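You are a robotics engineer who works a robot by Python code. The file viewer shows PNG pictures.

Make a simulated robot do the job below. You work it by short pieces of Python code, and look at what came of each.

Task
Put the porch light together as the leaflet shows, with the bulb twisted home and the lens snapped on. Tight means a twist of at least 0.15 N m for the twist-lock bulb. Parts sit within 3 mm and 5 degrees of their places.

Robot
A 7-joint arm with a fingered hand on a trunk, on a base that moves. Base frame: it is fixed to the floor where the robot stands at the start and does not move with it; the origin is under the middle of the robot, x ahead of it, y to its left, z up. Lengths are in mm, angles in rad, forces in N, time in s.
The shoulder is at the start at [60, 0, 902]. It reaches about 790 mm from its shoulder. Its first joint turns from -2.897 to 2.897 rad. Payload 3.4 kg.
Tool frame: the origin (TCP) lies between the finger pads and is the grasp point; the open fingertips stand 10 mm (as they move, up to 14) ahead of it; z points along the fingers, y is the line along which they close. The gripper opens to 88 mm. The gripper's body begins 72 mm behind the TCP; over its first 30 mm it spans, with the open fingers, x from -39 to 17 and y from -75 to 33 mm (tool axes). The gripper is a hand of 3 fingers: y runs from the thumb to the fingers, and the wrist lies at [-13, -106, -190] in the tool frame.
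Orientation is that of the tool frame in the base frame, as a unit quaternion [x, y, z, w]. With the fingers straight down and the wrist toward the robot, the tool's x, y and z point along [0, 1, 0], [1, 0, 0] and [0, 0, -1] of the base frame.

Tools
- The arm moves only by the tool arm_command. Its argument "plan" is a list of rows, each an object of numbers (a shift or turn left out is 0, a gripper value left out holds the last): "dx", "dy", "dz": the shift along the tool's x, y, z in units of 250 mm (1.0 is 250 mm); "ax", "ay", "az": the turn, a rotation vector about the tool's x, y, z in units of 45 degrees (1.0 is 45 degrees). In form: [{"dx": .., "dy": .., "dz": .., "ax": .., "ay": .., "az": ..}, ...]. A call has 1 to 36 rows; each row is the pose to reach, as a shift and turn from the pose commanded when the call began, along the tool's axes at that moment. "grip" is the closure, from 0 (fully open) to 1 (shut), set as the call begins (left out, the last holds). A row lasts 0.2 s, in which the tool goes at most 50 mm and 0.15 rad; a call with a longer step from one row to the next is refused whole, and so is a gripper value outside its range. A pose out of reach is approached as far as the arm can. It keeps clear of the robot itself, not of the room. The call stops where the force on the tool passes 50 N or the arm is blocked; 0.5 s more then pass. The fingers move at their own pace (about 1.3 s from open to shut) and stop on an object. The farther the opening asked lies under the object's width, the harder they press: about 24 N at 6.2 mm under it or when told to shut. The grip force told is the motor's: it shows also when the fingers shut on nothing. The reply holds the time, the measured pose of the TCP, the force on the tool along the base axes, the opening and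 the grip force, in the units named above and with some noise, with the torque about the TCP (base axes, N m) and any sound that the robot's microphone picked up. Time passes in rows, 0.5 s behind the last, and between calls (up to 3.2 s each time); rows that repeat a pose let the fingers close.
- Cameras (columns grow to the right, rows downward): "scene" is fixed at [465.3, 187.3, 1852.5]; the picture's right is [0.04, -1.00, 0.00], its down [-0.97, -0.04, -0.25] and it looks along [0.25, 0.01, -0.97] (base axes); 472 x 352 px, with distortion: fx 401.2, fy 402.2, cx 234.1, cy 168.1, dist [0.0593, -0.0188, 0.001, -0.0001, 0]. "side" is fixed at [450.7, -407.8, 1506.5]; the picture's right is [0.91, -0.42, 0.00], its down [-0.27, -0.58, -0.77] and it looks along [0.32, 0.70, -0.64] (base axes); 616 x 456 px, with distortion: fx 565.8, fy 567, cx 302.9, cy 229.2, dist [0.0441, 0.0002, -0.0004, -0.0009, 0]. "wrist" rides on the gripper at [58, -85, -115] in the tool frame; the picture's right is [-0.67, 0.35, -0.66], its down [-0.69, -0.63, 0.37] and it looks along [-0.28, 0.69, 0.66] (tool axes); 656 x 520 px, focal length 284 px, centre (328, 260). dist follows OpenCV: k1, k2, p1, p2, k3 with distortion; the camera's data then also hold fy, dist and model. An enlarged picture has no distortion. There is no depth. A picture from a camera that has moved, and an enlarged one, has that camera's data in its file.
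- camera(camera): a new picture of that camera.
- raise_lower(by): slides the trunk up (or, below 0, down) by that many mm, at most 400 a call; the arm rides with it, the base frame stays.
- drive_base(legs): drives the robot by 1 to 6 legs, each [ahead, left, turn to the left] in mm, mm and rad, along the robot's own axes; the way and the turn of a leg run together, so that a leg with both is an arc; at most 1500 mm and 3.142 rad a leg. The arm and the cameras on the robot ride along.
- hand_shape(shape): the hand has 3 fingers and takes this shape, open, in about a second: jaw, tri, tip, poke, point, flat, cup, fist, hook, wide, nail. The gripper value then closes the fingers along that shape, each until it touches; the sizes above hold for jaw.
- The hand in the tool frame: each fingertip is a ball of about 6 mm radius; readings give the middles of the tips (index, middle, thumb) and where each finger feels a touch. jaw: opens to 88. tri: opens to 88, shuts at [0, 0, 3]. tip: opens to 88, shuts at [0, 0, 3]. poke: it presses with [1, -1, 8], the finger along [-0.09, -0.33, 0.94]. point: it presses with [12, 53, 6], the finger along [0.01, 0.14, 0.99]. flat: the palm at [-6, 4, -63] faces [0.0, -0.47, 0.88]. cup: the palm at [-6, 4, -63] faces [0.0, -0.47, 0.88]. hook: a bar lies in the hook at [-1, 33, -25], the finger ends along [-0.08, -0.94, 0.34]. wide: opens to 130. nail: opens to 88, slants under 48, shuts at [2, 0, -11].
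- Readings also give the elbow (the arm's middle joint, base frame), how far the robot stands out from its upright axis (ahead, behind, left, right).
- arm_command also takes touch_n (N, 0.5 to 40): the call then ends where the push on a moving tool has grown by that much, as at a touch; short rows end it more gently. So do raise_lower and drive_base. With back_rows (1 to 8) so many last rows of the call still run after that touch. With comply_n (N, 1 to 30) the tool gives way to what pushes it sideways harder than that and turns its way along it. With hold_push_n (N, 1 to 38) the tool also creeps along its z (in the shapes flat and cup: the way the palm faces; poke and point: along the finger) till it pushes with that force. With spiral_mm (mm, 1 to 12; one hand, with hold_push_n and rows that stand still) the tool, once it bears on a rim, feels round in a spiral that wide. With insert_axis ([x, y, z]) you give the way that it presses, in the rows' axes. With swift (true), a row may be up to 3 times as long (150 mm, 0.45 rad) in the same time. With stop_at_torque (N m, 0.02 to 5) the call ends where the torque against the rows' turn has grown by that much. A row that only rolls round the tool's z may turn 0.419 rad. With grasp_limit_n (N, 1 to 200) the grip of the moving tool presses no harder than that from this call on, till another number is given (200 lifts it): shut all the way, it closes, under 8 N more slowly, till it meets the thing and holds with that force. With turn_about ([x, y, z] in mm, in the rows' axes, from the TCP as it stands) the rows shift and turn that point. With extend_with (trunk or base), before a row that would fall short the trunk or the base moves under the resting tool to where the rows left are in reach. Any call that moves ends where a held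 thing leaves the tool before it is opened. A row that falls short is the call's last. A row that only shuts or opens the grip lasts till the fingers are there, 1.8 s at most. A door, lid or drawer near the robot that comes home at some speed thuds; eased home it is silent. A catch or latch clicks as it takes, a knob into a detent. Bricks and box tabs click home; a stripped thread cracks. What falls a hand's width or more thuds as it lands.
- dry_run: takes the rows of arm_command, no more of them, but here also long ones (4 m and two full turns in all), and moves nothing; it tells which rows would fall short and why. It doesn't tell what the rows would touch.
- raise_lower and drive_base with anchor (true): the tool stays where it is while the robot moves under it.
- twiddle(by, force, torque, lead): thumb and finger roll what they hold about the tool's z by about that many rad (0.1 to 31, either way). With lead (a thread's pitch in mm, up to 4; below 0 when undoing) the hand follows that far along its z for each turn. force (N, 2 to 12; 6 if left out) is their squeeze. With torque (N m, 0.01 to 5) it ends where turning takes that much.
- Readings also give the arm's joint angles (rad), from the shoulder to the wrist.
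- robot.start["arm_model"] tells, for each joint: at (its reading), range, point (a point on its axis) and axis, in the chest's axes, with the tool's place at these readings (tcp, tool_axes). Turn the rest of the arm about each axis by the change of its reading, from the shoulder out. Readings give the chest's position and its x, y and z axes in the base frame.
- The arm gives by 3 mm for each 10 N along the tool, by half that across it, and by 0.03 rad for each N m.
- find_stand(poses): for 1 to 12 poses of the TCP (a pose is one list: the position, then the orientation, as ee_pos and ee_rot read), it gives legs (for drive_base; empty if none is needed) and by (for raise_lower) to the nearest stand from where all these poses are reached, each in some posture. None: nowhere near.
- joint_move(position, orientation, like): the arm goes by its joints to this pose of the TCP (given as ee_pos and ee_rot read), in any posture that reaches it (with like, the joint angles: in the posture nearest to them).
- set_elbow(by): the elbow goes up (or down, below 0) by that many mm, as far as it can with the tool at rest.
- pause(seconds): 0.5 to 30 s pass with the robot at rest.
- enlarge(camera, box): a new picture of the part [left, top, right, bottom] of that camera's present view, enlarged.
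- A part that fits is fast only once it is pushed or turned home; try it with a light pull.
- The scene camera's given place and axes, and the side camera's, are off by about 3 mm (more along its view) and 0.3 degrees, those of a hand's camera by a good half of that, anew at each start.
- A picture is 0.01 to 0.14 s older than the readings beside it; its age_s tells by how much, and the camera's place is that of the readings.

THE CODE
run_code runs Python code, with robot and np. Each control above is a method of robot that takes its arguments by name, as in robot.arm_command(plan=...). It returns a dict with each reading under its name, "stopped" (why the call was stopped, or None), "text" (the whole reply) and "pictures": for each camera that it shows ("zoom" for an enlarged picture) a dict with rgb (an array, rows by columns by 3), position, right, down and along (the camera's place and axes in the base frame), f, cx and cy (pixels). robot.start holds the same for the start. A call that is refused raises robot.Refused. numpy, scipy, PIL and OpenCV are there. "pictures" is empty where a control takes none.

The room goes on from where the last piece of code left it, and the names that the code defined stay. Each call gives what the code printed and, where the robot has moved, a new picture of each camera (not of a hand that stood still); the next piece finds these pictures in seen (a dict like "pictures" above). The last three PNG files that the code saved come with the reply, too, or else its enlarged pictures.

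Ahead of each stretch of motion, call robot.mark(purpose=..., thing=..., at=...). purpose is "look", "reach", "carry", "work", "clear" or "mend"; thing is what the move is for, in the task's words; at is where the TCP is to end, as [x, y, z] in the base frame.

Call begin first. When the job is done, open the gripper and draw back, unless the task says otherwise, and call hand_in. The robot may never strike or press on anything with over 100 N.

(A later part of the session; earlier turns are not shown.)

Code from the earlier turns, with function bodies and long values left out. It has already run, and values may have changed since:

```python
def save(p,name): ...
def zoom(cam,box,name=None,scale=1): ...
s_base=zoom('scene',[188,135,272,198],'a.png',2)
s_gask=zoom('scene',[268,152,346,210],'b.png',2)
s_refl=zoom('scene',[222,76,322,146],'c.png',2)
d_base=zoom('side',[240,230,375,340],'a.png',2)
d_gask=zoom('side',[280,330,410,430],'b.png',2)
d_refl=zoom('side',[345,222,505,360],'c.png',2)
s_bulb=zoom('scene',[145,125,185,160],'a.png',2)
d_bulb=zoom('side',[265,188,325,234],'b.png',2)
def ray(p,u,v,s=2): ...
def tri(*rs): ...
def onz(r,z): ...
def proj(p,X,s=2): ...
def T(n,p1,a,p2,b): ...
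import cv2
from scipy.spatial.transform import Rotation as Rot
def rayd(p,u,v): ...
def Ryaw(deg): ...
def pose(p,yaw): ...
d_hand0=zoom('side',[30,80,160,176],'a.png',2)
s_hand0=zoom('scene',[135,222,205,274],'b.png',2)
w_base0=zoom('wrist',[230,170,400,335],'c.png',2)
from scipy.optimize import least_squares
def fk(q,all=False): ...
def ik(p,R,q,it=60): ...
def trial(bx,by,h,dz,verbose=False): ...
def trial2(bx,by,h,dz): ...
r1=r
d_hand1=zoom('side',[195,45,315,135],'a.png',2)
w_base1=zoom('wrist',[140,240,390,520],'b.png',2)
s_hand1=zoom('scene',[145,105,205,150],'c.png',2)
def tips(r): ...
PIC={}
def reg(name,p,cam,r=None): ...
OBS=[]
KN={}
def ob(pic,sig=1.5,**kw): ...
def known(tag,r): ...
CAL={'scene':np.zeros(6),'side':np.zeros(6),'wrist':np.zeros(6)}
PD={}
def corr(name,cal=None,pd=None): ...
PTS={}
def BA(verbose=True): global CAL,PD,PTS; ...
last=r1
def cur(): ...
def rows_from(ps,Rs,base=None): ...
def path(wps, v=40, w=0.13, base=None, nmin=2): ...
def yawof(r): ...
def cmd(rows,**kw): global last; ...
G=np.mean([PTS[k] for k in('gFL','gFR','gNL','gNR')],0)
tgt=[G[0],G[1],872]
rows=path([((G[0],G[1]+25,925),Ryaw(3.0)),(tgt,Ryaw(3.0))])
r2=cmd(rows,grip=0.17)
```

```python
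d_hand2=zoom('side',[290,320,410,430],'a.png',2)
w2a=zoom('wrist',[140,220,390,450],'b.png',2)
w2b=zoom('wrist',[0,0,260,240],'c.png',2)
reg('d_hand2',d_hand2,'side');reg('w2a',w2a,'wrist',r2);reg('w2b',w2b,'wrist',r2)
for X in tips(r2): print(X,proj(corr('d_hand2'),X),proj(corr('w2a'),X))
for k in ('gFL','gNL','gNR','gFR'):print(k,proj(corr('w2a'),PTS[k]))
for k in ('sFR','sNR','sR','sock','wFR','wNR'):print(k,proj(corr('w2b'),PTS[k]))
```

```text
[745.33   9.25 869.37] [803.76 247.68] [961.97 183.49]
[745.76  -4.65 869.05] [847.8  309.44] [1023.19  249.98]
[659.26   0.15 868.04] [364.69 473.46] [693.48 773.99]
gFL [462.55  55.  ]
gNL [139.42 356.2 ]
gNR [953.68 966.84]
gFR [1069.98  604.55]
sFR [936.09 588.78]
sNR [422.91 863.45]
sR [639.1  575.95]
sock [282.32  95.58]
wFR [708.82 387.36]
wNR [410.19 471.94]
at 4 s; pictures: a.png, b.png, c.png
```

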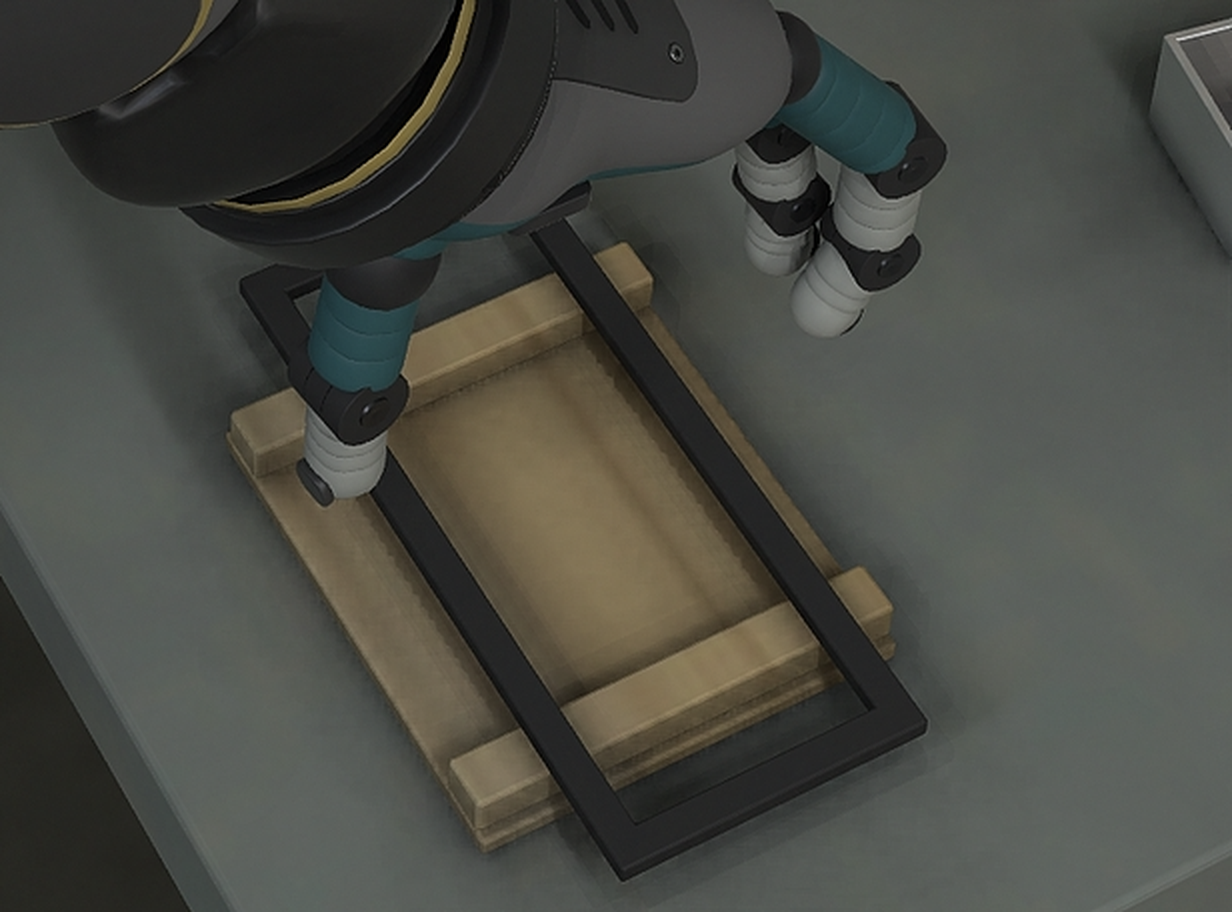

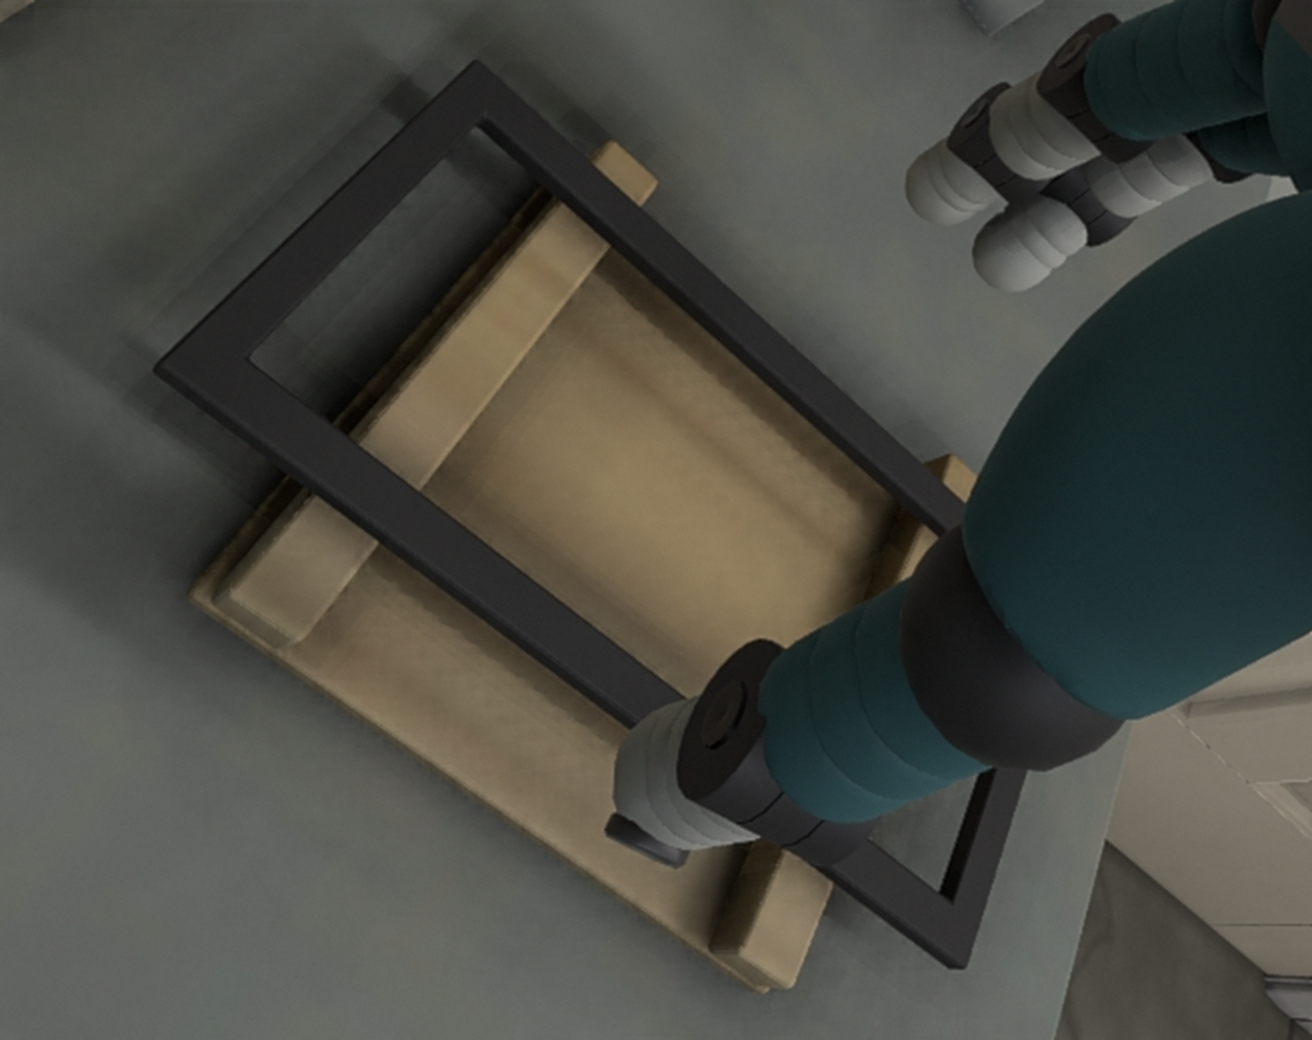

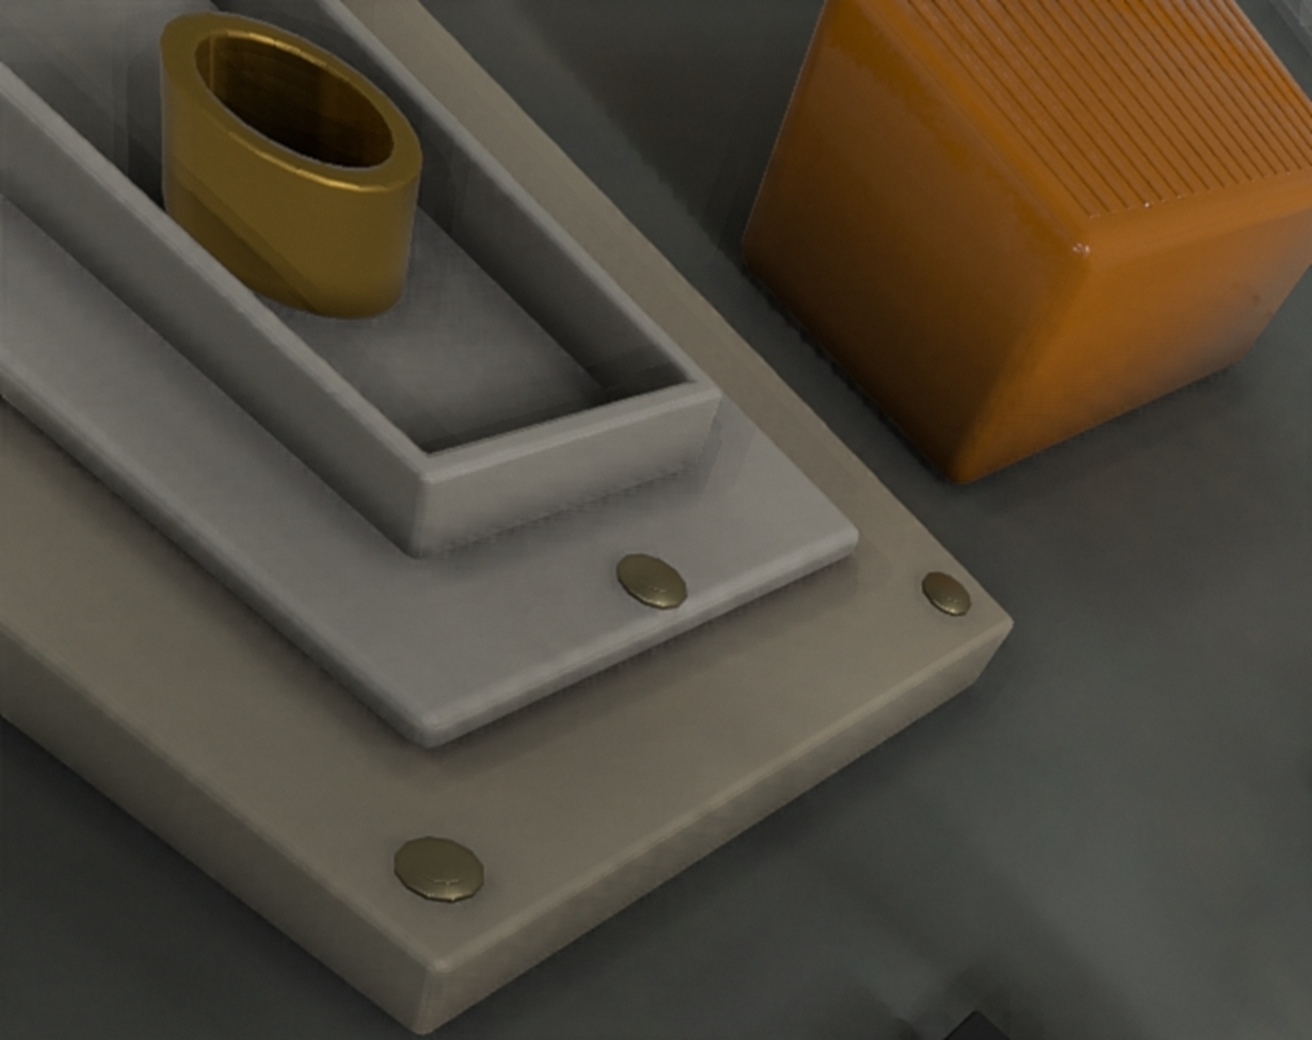

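```python
for i in range(6):
    z=robot.camera(camera='wrist'); print({k:v for k,v in z.items() if k in('ee_pos','ee_rot','chest position','time_s')}, z['pictures']['wrist']['position'])
print(z['text']); print(w2a['position'],w2b['position'])
for r in (robot.start,r1,r2):
    p,R=fk(np.array(r['joint angles']));C=np.array(r['chest axes']).T
    print(C@p+r['chest position'],r['ee_pos'],np.array(r['ee_pos'])-r['chest position'],C@p)
```

```text
{} [614.9  56.6 987.5]
{} [614.9  56.6 987.5]
{} [614.9  56.6 987.5]
{} [614.9  56.6 987.5]
{} [614.9  56.6 987.5]
{} [614.9  56.6 987.5]
taken
[614.9  56.6 987.5] [614.9  56.6 987.5]
[ 471.06  301.9  1104.94] [470.2, 303.2, 1105.0] [469.6 301.8 203.7] [470.46 300.5  203.64]
[ 687.61  302.5  1106.28] [687.7, 303.7, 1105.1] [469.9 302.7 202.9] [469.81 301.5  204.08]
[701.81   0.63 870.37] [702.5, 2.3, 871.5] [482.3   3.4 -29.3] [481.61   1.73 -30.43]
at 4 s; pictures: none, as the robot has not moved
```

```python
RD={'0':robot.start,'1':r1,'2':r2}
PIC['w_base0']=(w_base0,'wrist','0');PIC['w_base1']=(w_base1,'wrist','1');PIC['w2a']=(w2a,'wrist','2');PIC['w2b']=(w2b,'wrist','2')
ob('w2a',3,gFL=(476,60),gNL=(155,366),gNR=(966,967))
ob('w2b',2.5,sFR=(946,593),sNR=(439,868),sR=(651,580),sock=(293,99),wFR=(719,391),wNR=(425,477))
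ob('d_hand2',4,t2=(347,461),m2=(826,304),i2=(777,243))
ob('w2a',6,m2=(1016,250),i2=(946,184))
KN={}
def corr(name,cal=None,pd=None):
    p,cam,tag=PIC[name];c=(cal or CAL)[cam]
    M=np.array([p['right'],p['down'],p['along']],float).T
    U,_,Vt=np.linalg.svd(M);M=U@Vt
    M2=M@cv2.Rodrigues(c[3:]/1000)[0];pos=np.array(p['position'])+M@c[:3]
    if cam=='wrist':
        d=(pd if pd is not None else PD).get(tag,np.zeros(6));Rd=cv2.Rodrigues(d[3:]/1000)[0];e=np.array(RD[tag]['ee_pos'])
        pos=e+d[:3]+Rd@(pos-e);M2=Rd@M2
    return dict(position=pos,right=M2[:,0],down=M2[:,1],along=M2[:,2],f=p['f'],cx=p['cx'],cy=p['cy'],rgb=p['rgb'])
PD={}
def istip(n): return n[0] in 'imt' and n[1:] in RD
def BA(verbose=True,show=None):
    global CAL,PD,PTS
    names=sorted({o[1] for o in OBS if not istip(o[1]) and sum(q[1]==o[1] for q in OBS)>1})
    wp=list(RD);TP={t:tips(RD[t]) for t in wp}
    X0=[tri(*[ray(corr(o[0]),*o[2]) for o in OBS if o[1]==n])[0] for n in names]
    x0=np.r_[CAL['scene'],CAL['side'],CAL['wrist'],np.zeros(6*len(wp)),np.ravel(X0)]
    obs=[o for o in OBS if istip(o[1]) or o[1] in names];used={o[0] for o in obs}
    def un(x):
        cal=dict(scene=x[:6],side=x[6:12],wrist=x[12:18]);pd={n:x[18+6*i:24+6*i] for i,n in enumerate(wp)}
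        P=dict(zip(names,x[18+6*len(wp):].reshape(-1,3)));return cal,pd,P
    def f(x):
        cal,pd,P=un(x);C={n:corr(n,cal,pd) for n in used};P=dict(P)
        for t in wp:
            for n,X in zip('imt',TP[t]):P[n+t]=X+pd[t][:3]
        e=[(proj(C[o[0]],P[o[1]])-o[2])/o[3] for o in obs]
        pr=[cal['scene']/[2.5,2.5,5,4,4,4],cal['side']/[2.5,2.5,5,4,4,4],cal['wrist']/[1.5,1.5,2.5,2.5,2.5,2.5]]+[pd[n]/[1,1,1,2,2,2] for n in wp]
        return np.r_[np.ravel(e),np.concatenate(pr)]
    s=least_squares(f,x0,loss='soft_l1',f_scale=2)
    CAL,PD,PTS=un(s.x);e=f(s.x)
    cov=np.linalg.inv(s.jac.T@s.jac);sd=np.sqrt(np.diag(cov))[18+6*len(wp):].reshape(-1,3)
    if verbose:
        print(CAL);print(PD)
        for i,n in enumerate(names):
            if show is None or n[0] in show:print(n,PTS[n],sd[i])
        for i,o in enumerate(obs):
            if np.abs(e[2*i:2*i+2]).max()>1.6 :print('res',o[0],o[1],e[2*i:2*i+2]*o[3])
BA()
G=np.mean([PTS[k] for k in('gFL','gFR','gNL','gNR')],0);print(G, 'in reading frame',G-PD['2'][:3])
```

```text
{'scene': array([-0.57, -0.3 , -3.77,  0.19,  6.65,  1.15]), 'side': array([ 0.67, -1.48, -4.32,  0.51, -2.44, -1.74]), 'wrist': array([ 1.  , -0.47, -1.35,  1.01,  0.19,  1.68])}
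{'0': array([-0.21, -0.36, -0.1 ,  2.24, -2.35,  0.93]), '1': array([ 0.62, -0.27,  0.25, -0.52,  2.06,  0.07]), '2': array([-0.52,  0.57, -0.59, -0.41, -0.39, -1.34])}
bulb [787.95 376.02 862.17] [0.96 0.96 1.17]
gFL [725.82  67.05 835.58] [0.84 0.85 1.1 ]
gFR [732.81 -62.33 835.93] [0.91 0.99 1.2 ]
gNL [668.61  64.11 834.89] [0.8  0.84 1.08]
gNR [675.82 -65.54 835.22] [0.86 0.98 1.14]
kFL [810.6  401.48 839.75] [1.16 1.05 1.74]
kFR [813.91 352.39 838.53] [1.01 0.96 1.23]
kNL [762.   399.47 837.77] [0.98 1.03 1.27]
kNR [764.63 349.78 838.43] [0.94 0.95 1.2 ]
rFL [949.57  24.76 843.91] [1.28 1.05 1.41]
rFR [944.98 -11.06 844.38] [1.28 1.07 1.41]
rNL [842.51  38.23 843.51] [1.06 0.96 1.3 ]
rNR [838.18   2.02 843.91] [1.04 0.97 1.25]
sFL [768.68 291.14 838.83] [0.93 0.89 1.18]
sFR [778.33 119.73 838.55] [0.9  0.84 1.11]
sL [723.99 272.65 844.68] [0.95 0.85 1.51]
sNL [676.88 286.05 838.99] [0.83 0.85 1.1 ]
sNR [686.4  114.57 838.77] [0.8  0.82 1.08]
sR [731.26 132.93 844.96] [0.83 0.81 1.06]
sock [728.38 182.65 862.58] [0.81 0.8  1.  ]
wFL [745.55 261.05 857.05] [0.87 0.84 1.09]
wFR [752.01 146.37 857.06] [0.86 0.82 1.06]
wNL [703.02 259.   856.15] [0.85 0.82 1.06]
wNR [709.47 144.44 856.6 ] [0.8  0.8  1.01]
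res s_base wNL [-0.13  2.93]
res w_base1 sR [-0.22 -3.66]
res d_hand2 i2 [ 7.43 -1.54]
[700.77   0.82 835.4 ] in reading frame [701.28   0.25 836.  ]
at 4 s; pictures: none, as the robot has not moved
```

```python
robot.mark(purpose='reach',thing='gasket',at=[701,0,837])
r=cmd(path([((701.2,0.3,837.3),Ryaw(3.1))],v=12),touch_n=5)
if not r['stopped']:
    r3=cmd([{}],grip=0.6,grasp_limit_n=9)
    d3=zoom('side',[290,335,410,430],'a.png',2); w3=zoom('wrist',[120,150,400,420],'b.png',2)
```

```text
time_s: 6.4
ee_pos: [700.4, 1.1, 836.6]
ee_rot: [0.687, 0.727, 0.0, 0.001]
force: [-1.1, -0.5, 0.5]
ft_torque: [-0.03, 0.0, 0.02]
grip_width: 73.9
finger_force: 0.1
shape: jaw
fingertips: [[5.0, 43.1, 2.2], [-8.9, 42.9, 2.5], [-0.2, -43.3, 3.4]]
joint angles: [0.094, 0.002, 0.033, 2.129, 0.194, 0.374, -0.272]
elbow: [315.6, -2.0, 1160.2]
joints allow a turn about the tool's z of: [0.0, 0.0]
trunk travel left (down, up): [-375.0, 215.0]
robot x, y, heading: [219.0, -0.5, 0.007]
stands out: [543.0, 256.0, 241.0, 239.0]
chest position: [220.2, -1.1, 900.8]
chest axes: [[1.0, 0.0016, 0.0004], [-0.0016, 1.0, -0.0005], [-0.0004, 0.0005, 1.0]]
yaw,tilt (np.float64(3.240821156270987), array([ 0.08, -0.08]))
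time_s: 7.8
ee_pos: [700.5, 1.1, 836.7]
ee_rot: [0.687, 0.727, 0.0, 0.001]
force: [-0.6, 0.3, -0.1]
mean force: [-0.09, 0.1, -0.16]
ft_torque: [0.03, 0.03, -0.03]
grip_width: 54.3
finger_force: 8.4
shape: jaw
fingertips: [[5.0, 31.9, 4.6], [-8.9, 33.0, 3.1], [0.5, -33.6, 3.3]]
touch: [[4.4, 28.1, 4.3], [-9.0, 29.2, 3.3], [-0.4, -29.1, 3.0]]
joint angles: [0.094, 0.002, 0.033, 2.129, 0.194, 0.374, -0.272]
elbow: [315.6, -2.0, 1160.2]
joints allow a turn about the tool's z of: [0.0, 0.0]
trunk travel left (down, up): [-375.0, 215.0]
robot x, y, heading: [219.0, -0.5, 0.007]
stands out: [540.0, 256.0, 241.0, 239.0]
chest position: [220.2, -1.1, 900.8]
chest axes: [[1.0, 0.0016, 0.0004], [-0.0016, 1.0, -0.0005], [-0.0004, 0.0005, 1.0]]
yaw,tilt (np.float64(3.240821156270987), array([ 0.08, -0.08]))
at 8 s; pictures: scene, wrist, side, a.png, b.png
```

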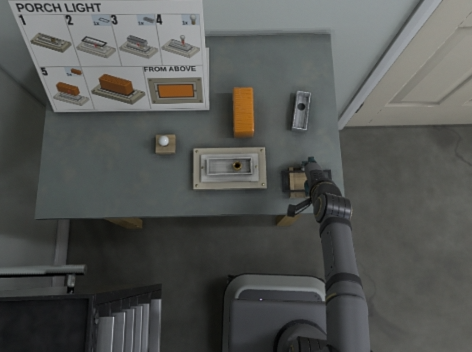

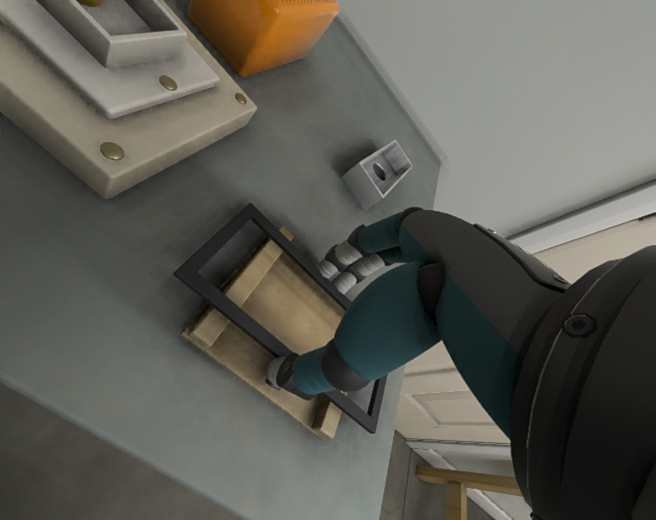

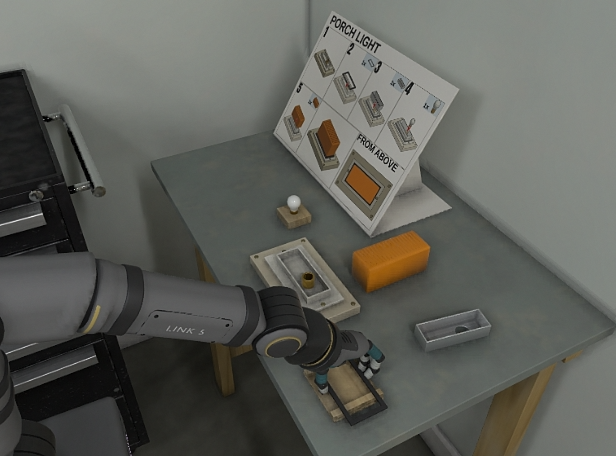

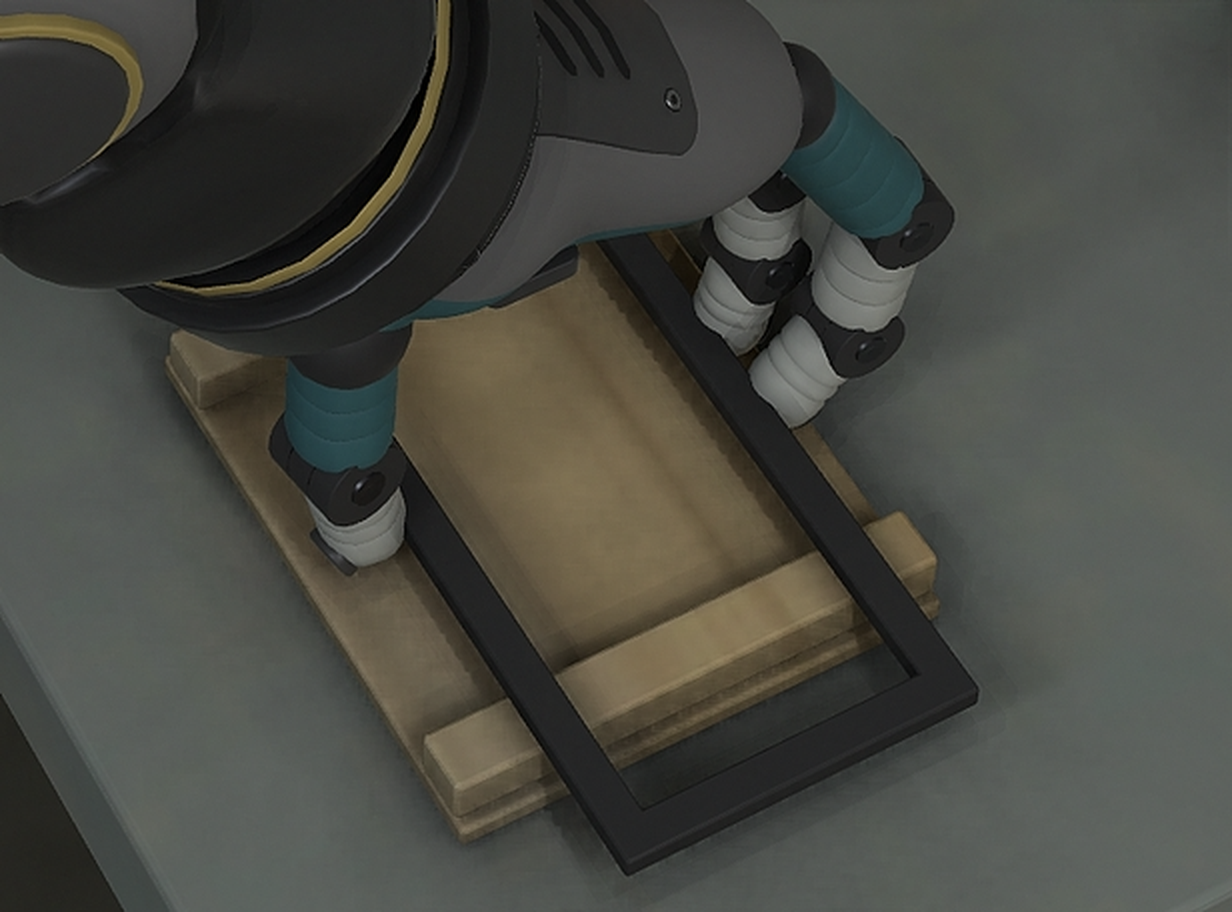

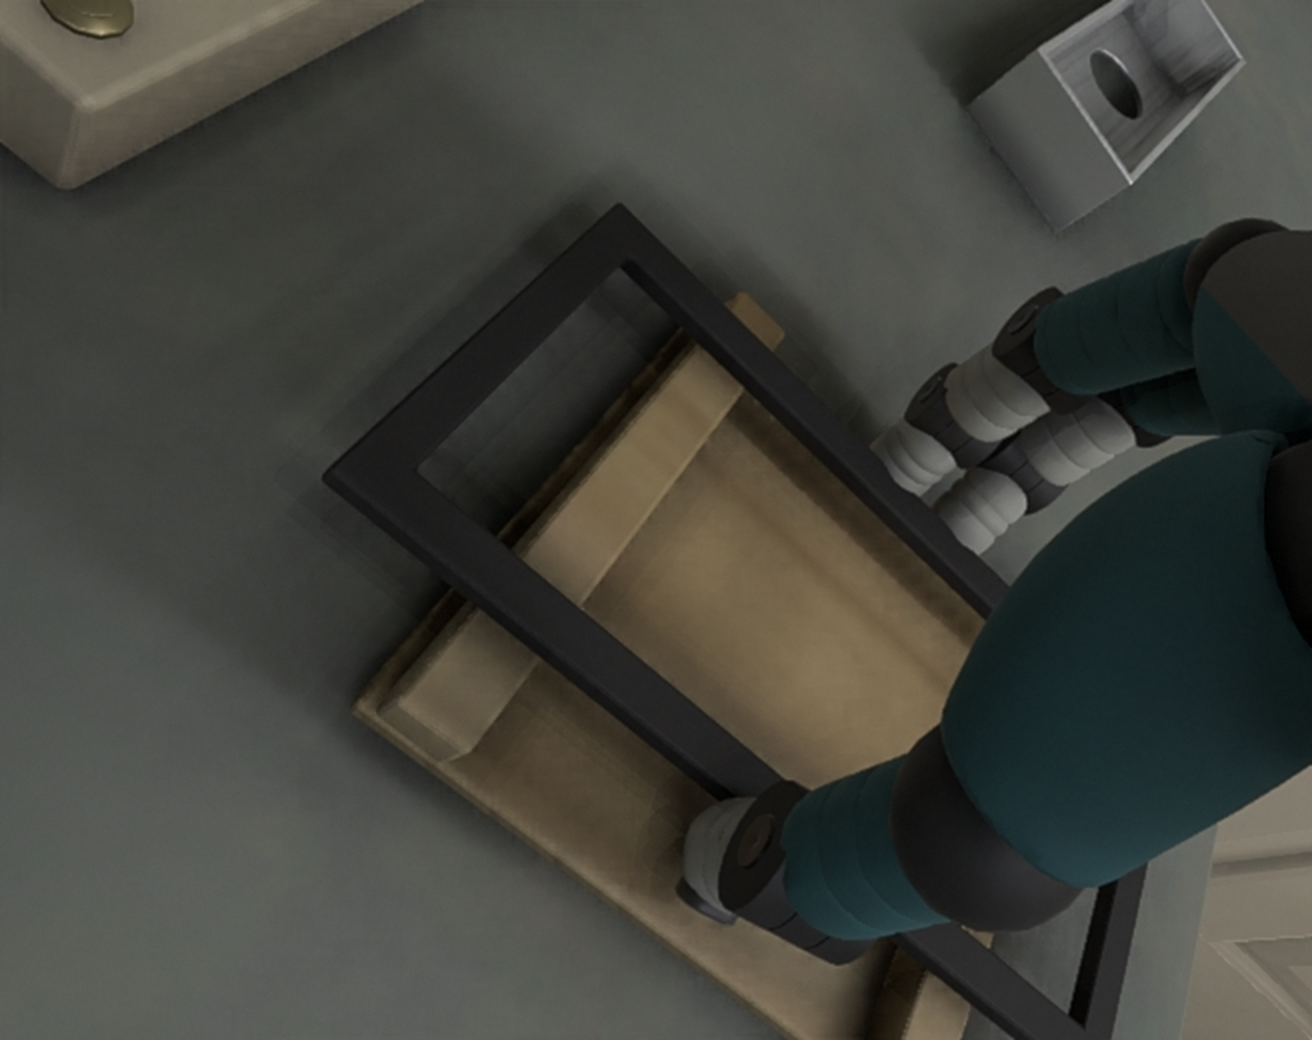

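```python
W=np.mean([PTS[k] for k in('wFL','wFR','wNL','wNR')],0);print(W)
robot.mark(purpose='carry',thing='gasket',at=[727,203,852])
p0,R0=cur()
rows=path([((p0[0]+1,p0[1]+3,862),R0),((708,60,890),R0),((724,175,890),R0),((W[0],W[1],870),R0)],v=32)
r4=cmd(rows)
d4=zoom('side',[250,235,365,325],'a.png',2); w4=zoom('wrist',[130,170,410,450],'b.png',2); s4=zoom('scene',[188,135,272,198],'c.png',2)
```

```text
[727.51 202.72 856.72]
time_s: 10.9
ee_pos: [727.4, 204.0, 873.1]
ee_rot: [0.687, 0.727, 0.0, 0.001]
force: [0.0, 0.0, 0.4]
ft_torque: [-0.02, 0.0, 0.0]
grip_width: 54.3
finger_force: 8.3
shape: jaw
fingertips: [[5.0, 31.9, 4.6], [-9.0, 32.5, 2.8], [0.5, -33.6, 3.3]]
touch: [[4.6, 28.1, 4.6], [-8.9, 27.9, 2.5], [0.8, -29.8, 3.0]]
joint angles: [-0.227, 0.218, 0.295, 1.749, -0.552, 0.651, 0.796]
elbow: [362.2, 29.3, 1148.8]
joints allow a turn about the tool's z of: [1.745, -2.269]
trunk travel left (down, up): [-375.0, 215.0]
robot x, y, heading: [219.0, -0.5, 0.007]
stands out: [567.0, 256.0, 273.0, 239.0]
chest position: [220.3, -0.8, 900.8]
chest axes: [[1.0, 0.0016, 0.0003], [-0.0016, 1.0, -0.0008], [-0.0003, 0.0008, 1.0]]
yaw,tilt (np.float64(3.240821156270987), array([ 0.08, -0.08]))
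at 11 s; pictures: scene, wrist, side, a.png, b.png, c.png
```

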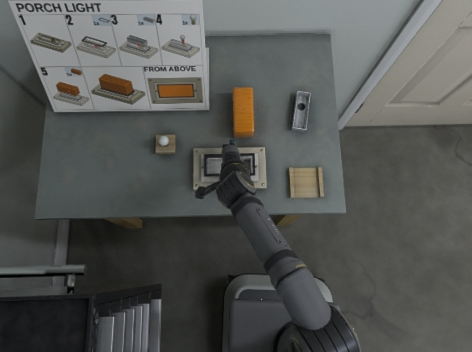

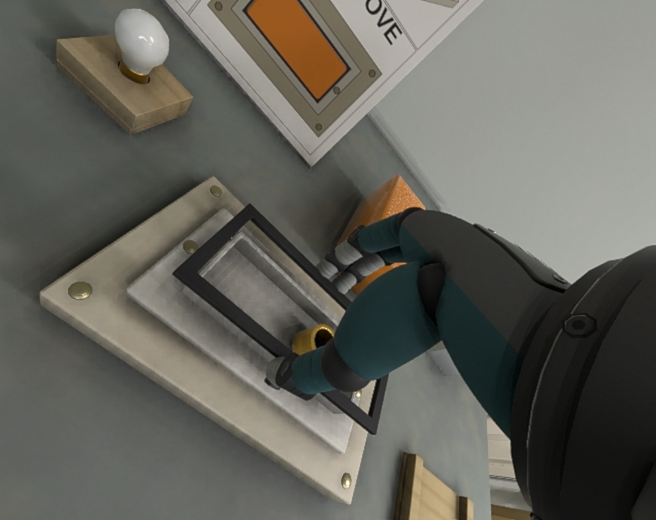

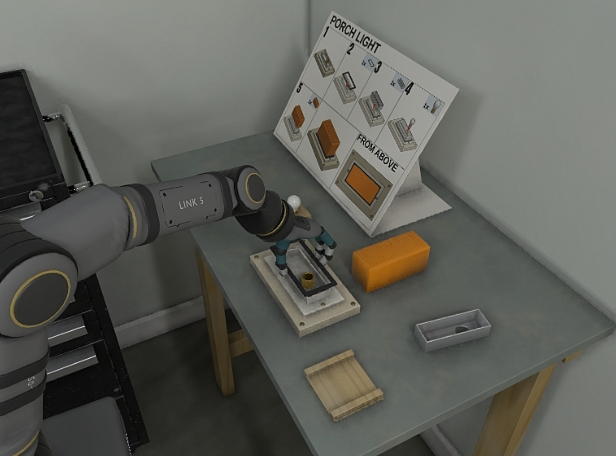

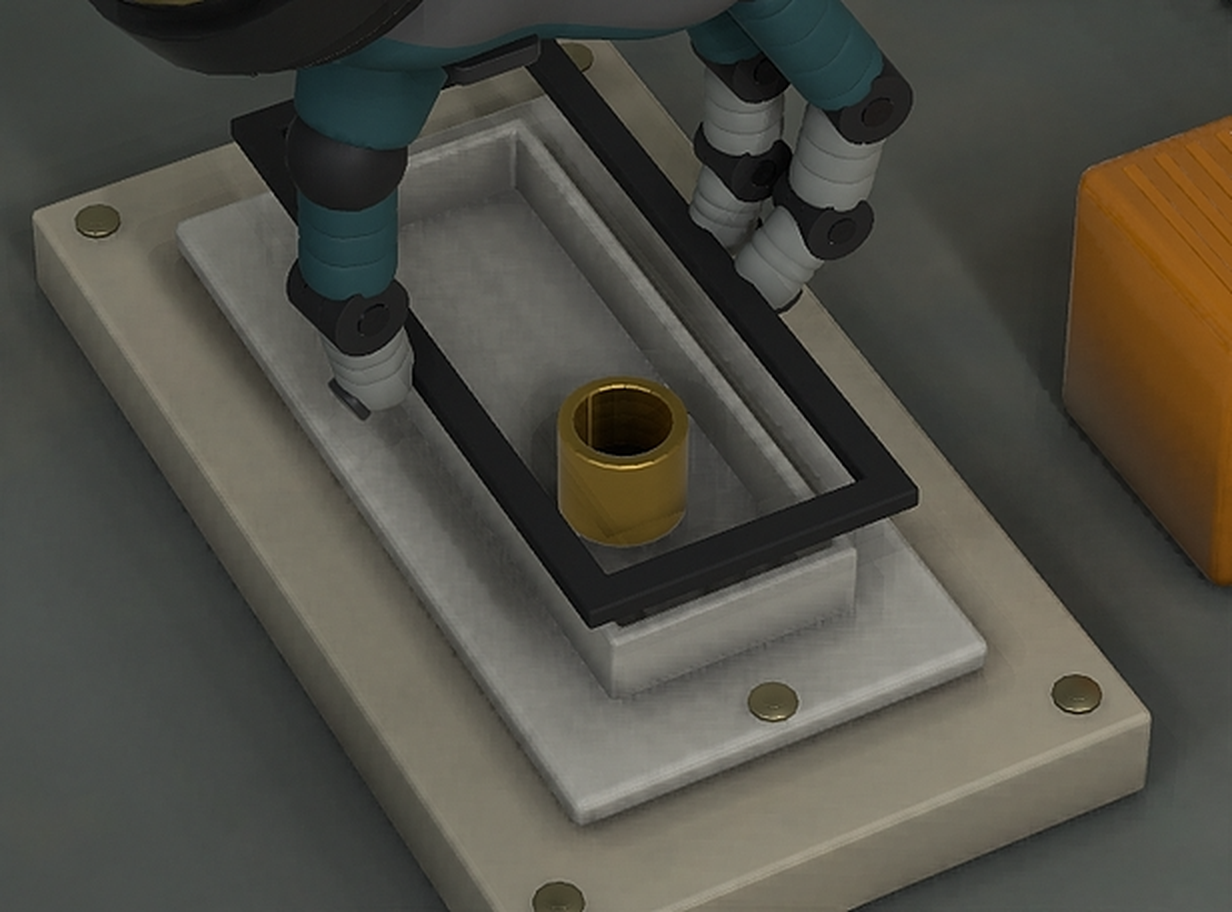

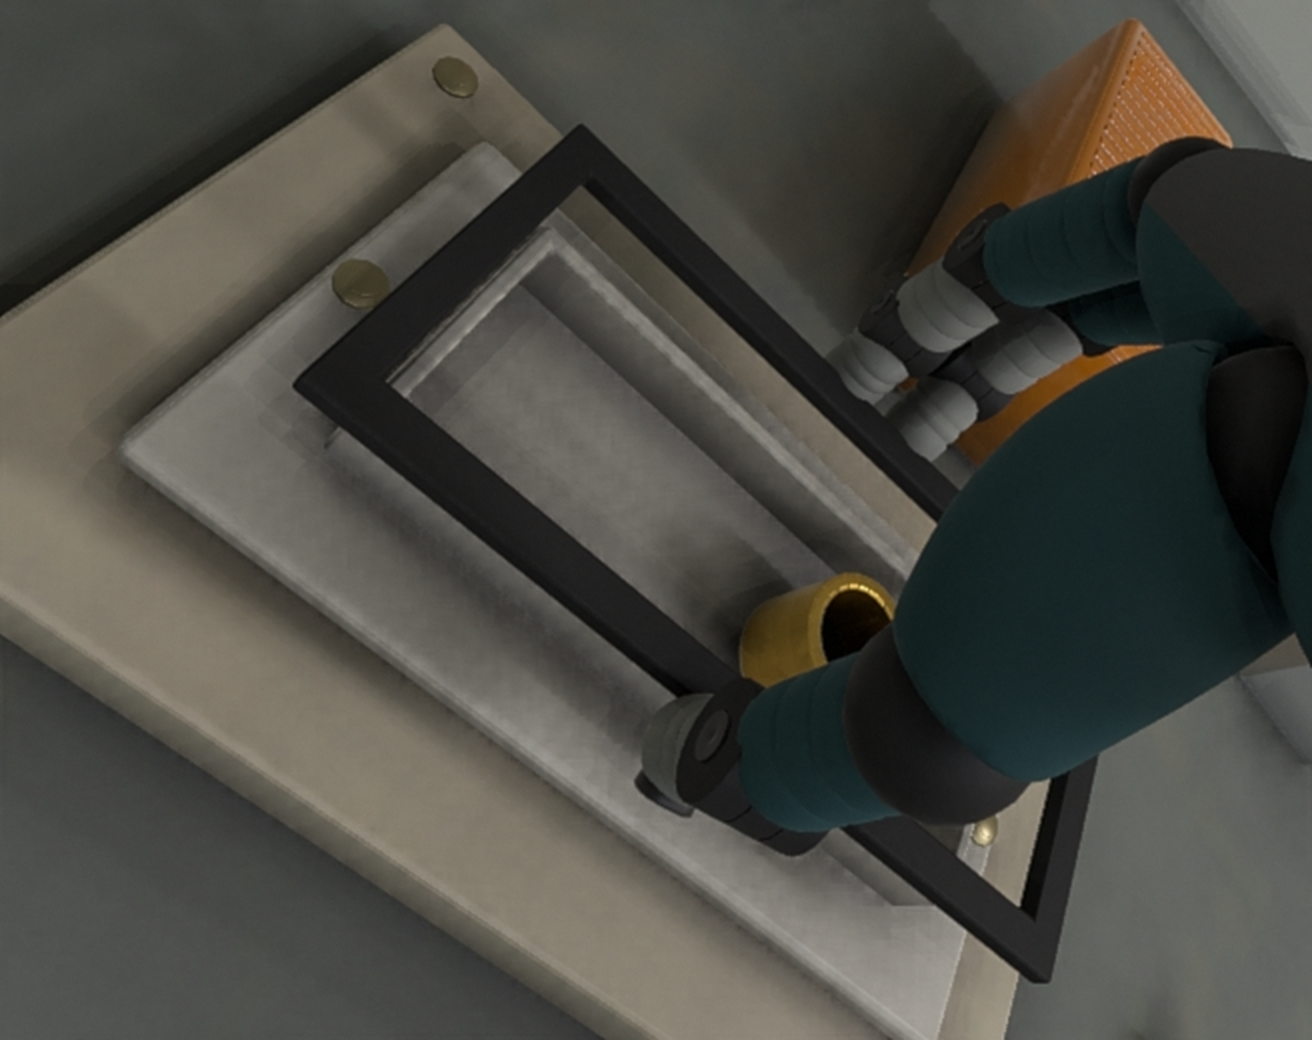

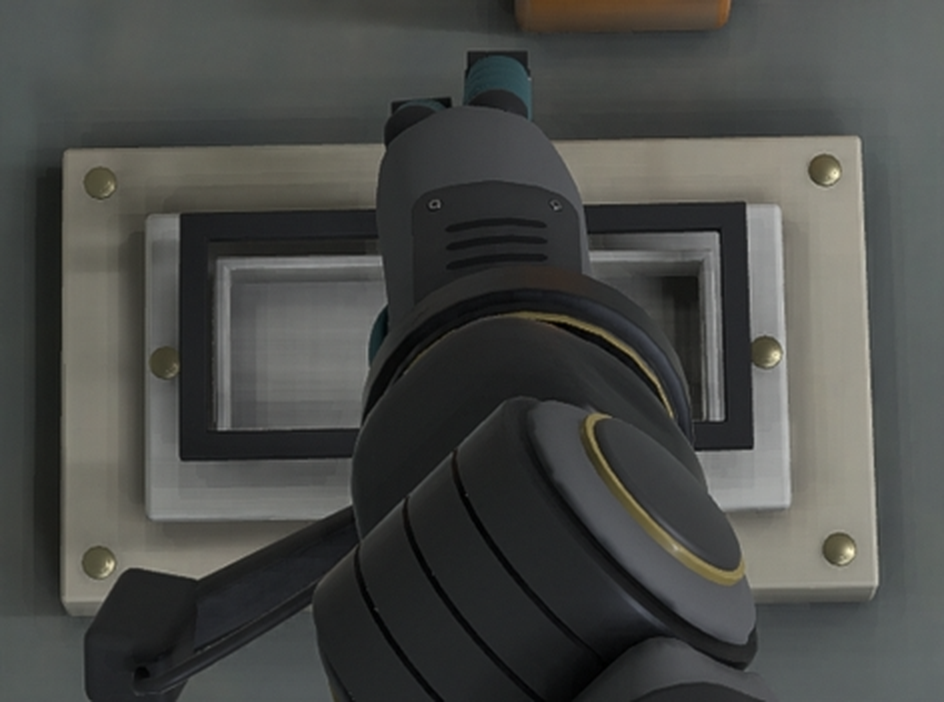

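```python
RD['4']=r4
w4b=zoom('wrist',[30,0,240,320],'b.png',2)
reg('d4',d4,'side');reg('s4',s4,'scene');reg('w4',w4,'wrist','4');reg('w4b',w4b,'wrist','4')
ob('s4',hFL=(180,213),hNL=(181,459),hFR=(746,201),hNR=(753,447))
ob('d4',hNL=(231,121),hFR=(918,488),hNR=(590,614),sNL=(97,220),sFR=(1077,693),sR=(773,701),sock=(622,420))
ob('w4',3,hFL=(582,124),hNL=(294,383),hNR=(1051,981),sFL=(455,77),sL=(360,284),sR=(984,830))
BA(show='hw')
def rect(pre,P=None):
    P=P or PTS;c=np.mean([P[pre+k] for k in('FL','FR','NL','NR')],0)
    l=(P[pre+'FL']+P[pre+'NL']-P[pre+'FR']-P[pre+'NR'])/2;w=(P[pre+'FL']+P[pre+'FR']-P[pre+'NL']-P[pre+'NR'])/2
    print(pre,'c',c,'L',l,np.linalg.norm(l).round(2),'W',w,np.linalg.norm(w).round(2),'yaw',np.degrees(np.arctan2(-l[0],l[1])).round(2),np.degrees(np.arctan2(w[1],w[0])).round(2));return c
H=rect('h');W=rect('w');rect('s')
```

```text
{'scene': array([-0.68, -0.42, -3.31, -0.12,  7.12,  0.96]), 'side': array([ 0.69, -1.54, -4.13,  0.36, -2.58, -1.81]), 'wrist': array([ 0.93, -0.5 , -1.21,  0.75,  0.55,  1.92])}
{'0': array([-0.27, -0.63, -0.06,  1.92, -2.33,  0.99]), '1': array([ 0.41, -0.6 ,  0.31, -0.95,  2.28,  0.33]), '2': array([-0.76,  0.34, -0.26, -0.46, -0.42, -1.03]), '4': array([ 0.45,  0.8 , -0.42,  0.56, -0.2 , -0.89])}
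hFL [752.13 268.55 871.74] [0.94 0.76 1.44]
hFR [758.81 139.45 874.25] [0.76 0.75 0.95]
hNL [694.41 265.35 871.71] [0.72 0.74 0.95]
hNR [701.63 136.55 873.9 ] [0.69 0.72 0.85]
wFL [745.24 260.62 857.4 ] [0.78 0.76 0.98]
wFR [751.7  146.01 857.42] [0.77 0.74 0.96]
wNL [702.75 258.58 856.48] [0.77 0.75 0.96]
wNR [709.21 144.1  856.95] [0.72 0.72 0.91]
res s_base wNL [-0.18  2.93]
res w_base1 sR [ 0.02 -3.47]
res d_hand2 i2 [ 7.6  -1.46]
h c [726.74 202.47 872.9 ] L [ -6.95 128.95  -2.35] 129.16 W [57.45  3.05  0.19] 57.53 yaw 3.08 3.04
w c [727.23 202.33 857.06] L [ -6.46 114.54  -0.25] 114.72 W [42.49  1.98  0.69] 42.54 yaw 3.23 2.67
s c [727.28 202.48 839.14] L [ -9.64 171.32   0.2 ] 171.59 W [91.82  5.12 -0.15] 91.96 yaw 3.22 3.19
at 11 s; pictures: b.png
```

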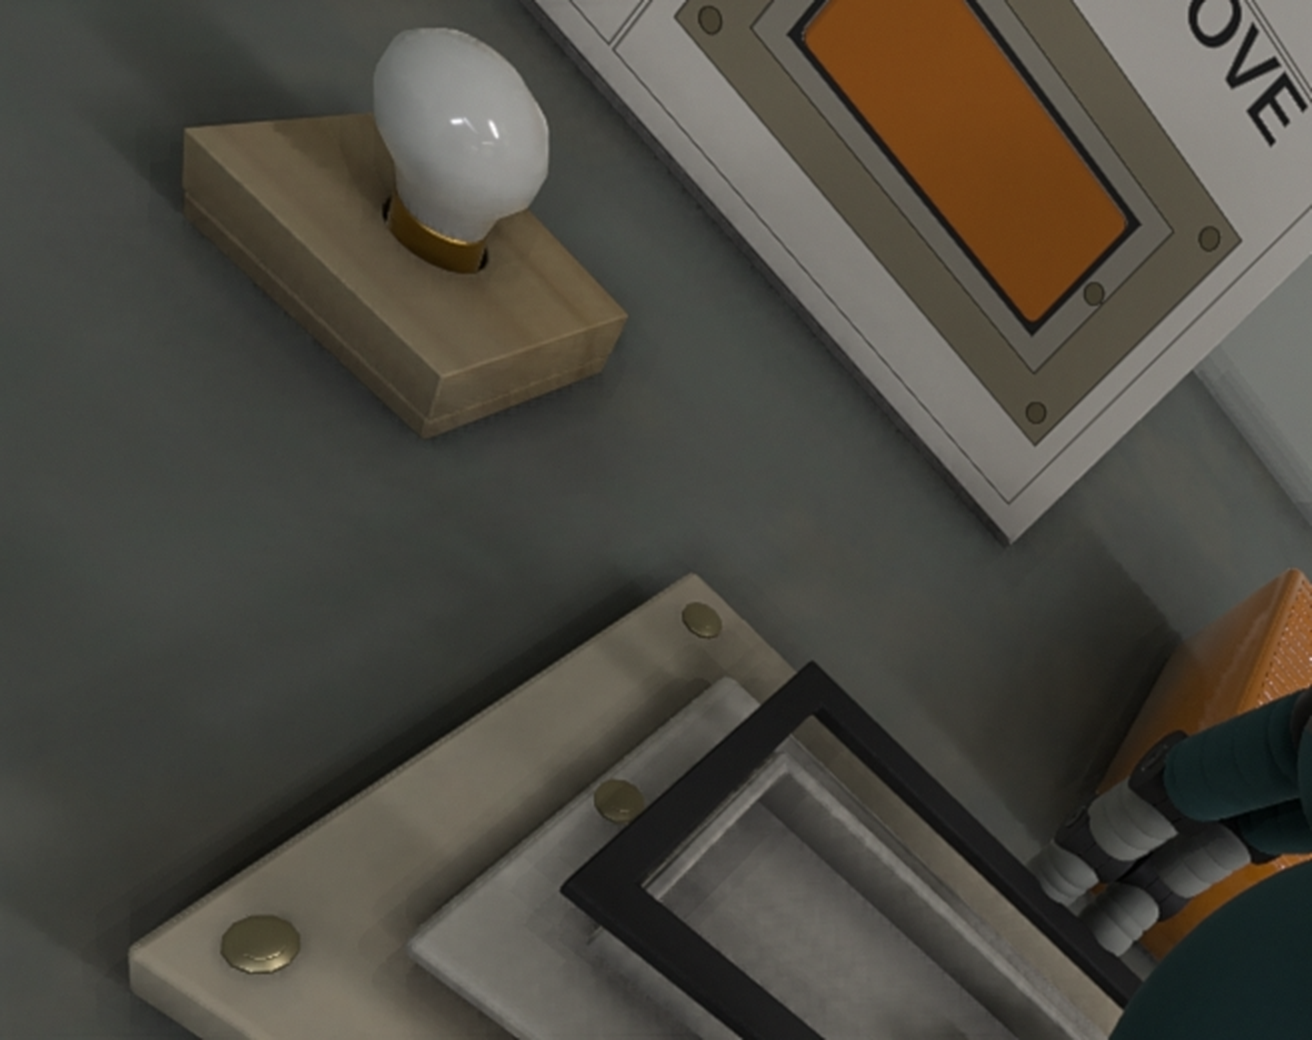

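```python
ob('w4b',3,sNL=(260,943),sFL=(701,620),kNL=(185,129),kNR=(442,377),kFR=(627,317))
p0,R0=cur()
r5=cmd(path([((p0[0]+0.5,p0[1],854.5),R0)],v=5),touch_n=2.5)
d5=zoom('side',[250,235,365,325],'a.png',2)
```

```text
time_s: 12.6
ee_pos: [725.1, 202.8, 859.0]
ee_rot: [0.687, 0.727, 0.0, 0.001]
force: [-0.3, 0.6, 1.3]
ft_torque: [0.0, 0.0, 0.0]
grip_width: 51.6
finger_force: 9.1
shape: jaw
fingertips: [[5.0, 31.9, 4.6], [-9.0, 31.2, 2.5], [-0.3, -33.0, 2.9]]
touch: [[6.3, 29.7, -1.7], [-9.7, 28.8, -1.5], [-0.3, -28.6, 1.5]]
joint angles: [-0.239, 0.229, 0.281, 1.787, -0.585, 0.611, 0.834]
elbow: [365.9, 30.1, 1147.0]
joints allow a turn about the tool's z of: [1.745, -2.269]
trunk travel left (down, up): [-375.0, 215.0]
robot x, y, heading: [219.0, -0.5, 0.007]
stands out: [565.0, 256.0, 272.0, 239.0]
chest position: [220.3, -0.8, 900.8]
chest axes: [[1.0, 0.0016, 0.0003], [-0.0016, 1.0, -0.0008], [-0.0003, 0.0008, 1.0]]
stopped in row 5: the force on the tool changed by as much as was asked; the commanded pose now lies on the row's line, as far along as the tool got
yaw,tilt (np.float64(3.240821156270987), array([ 0.08, -0.08]))
at 13 s; pictures: scene, wrist, side, a.png
```

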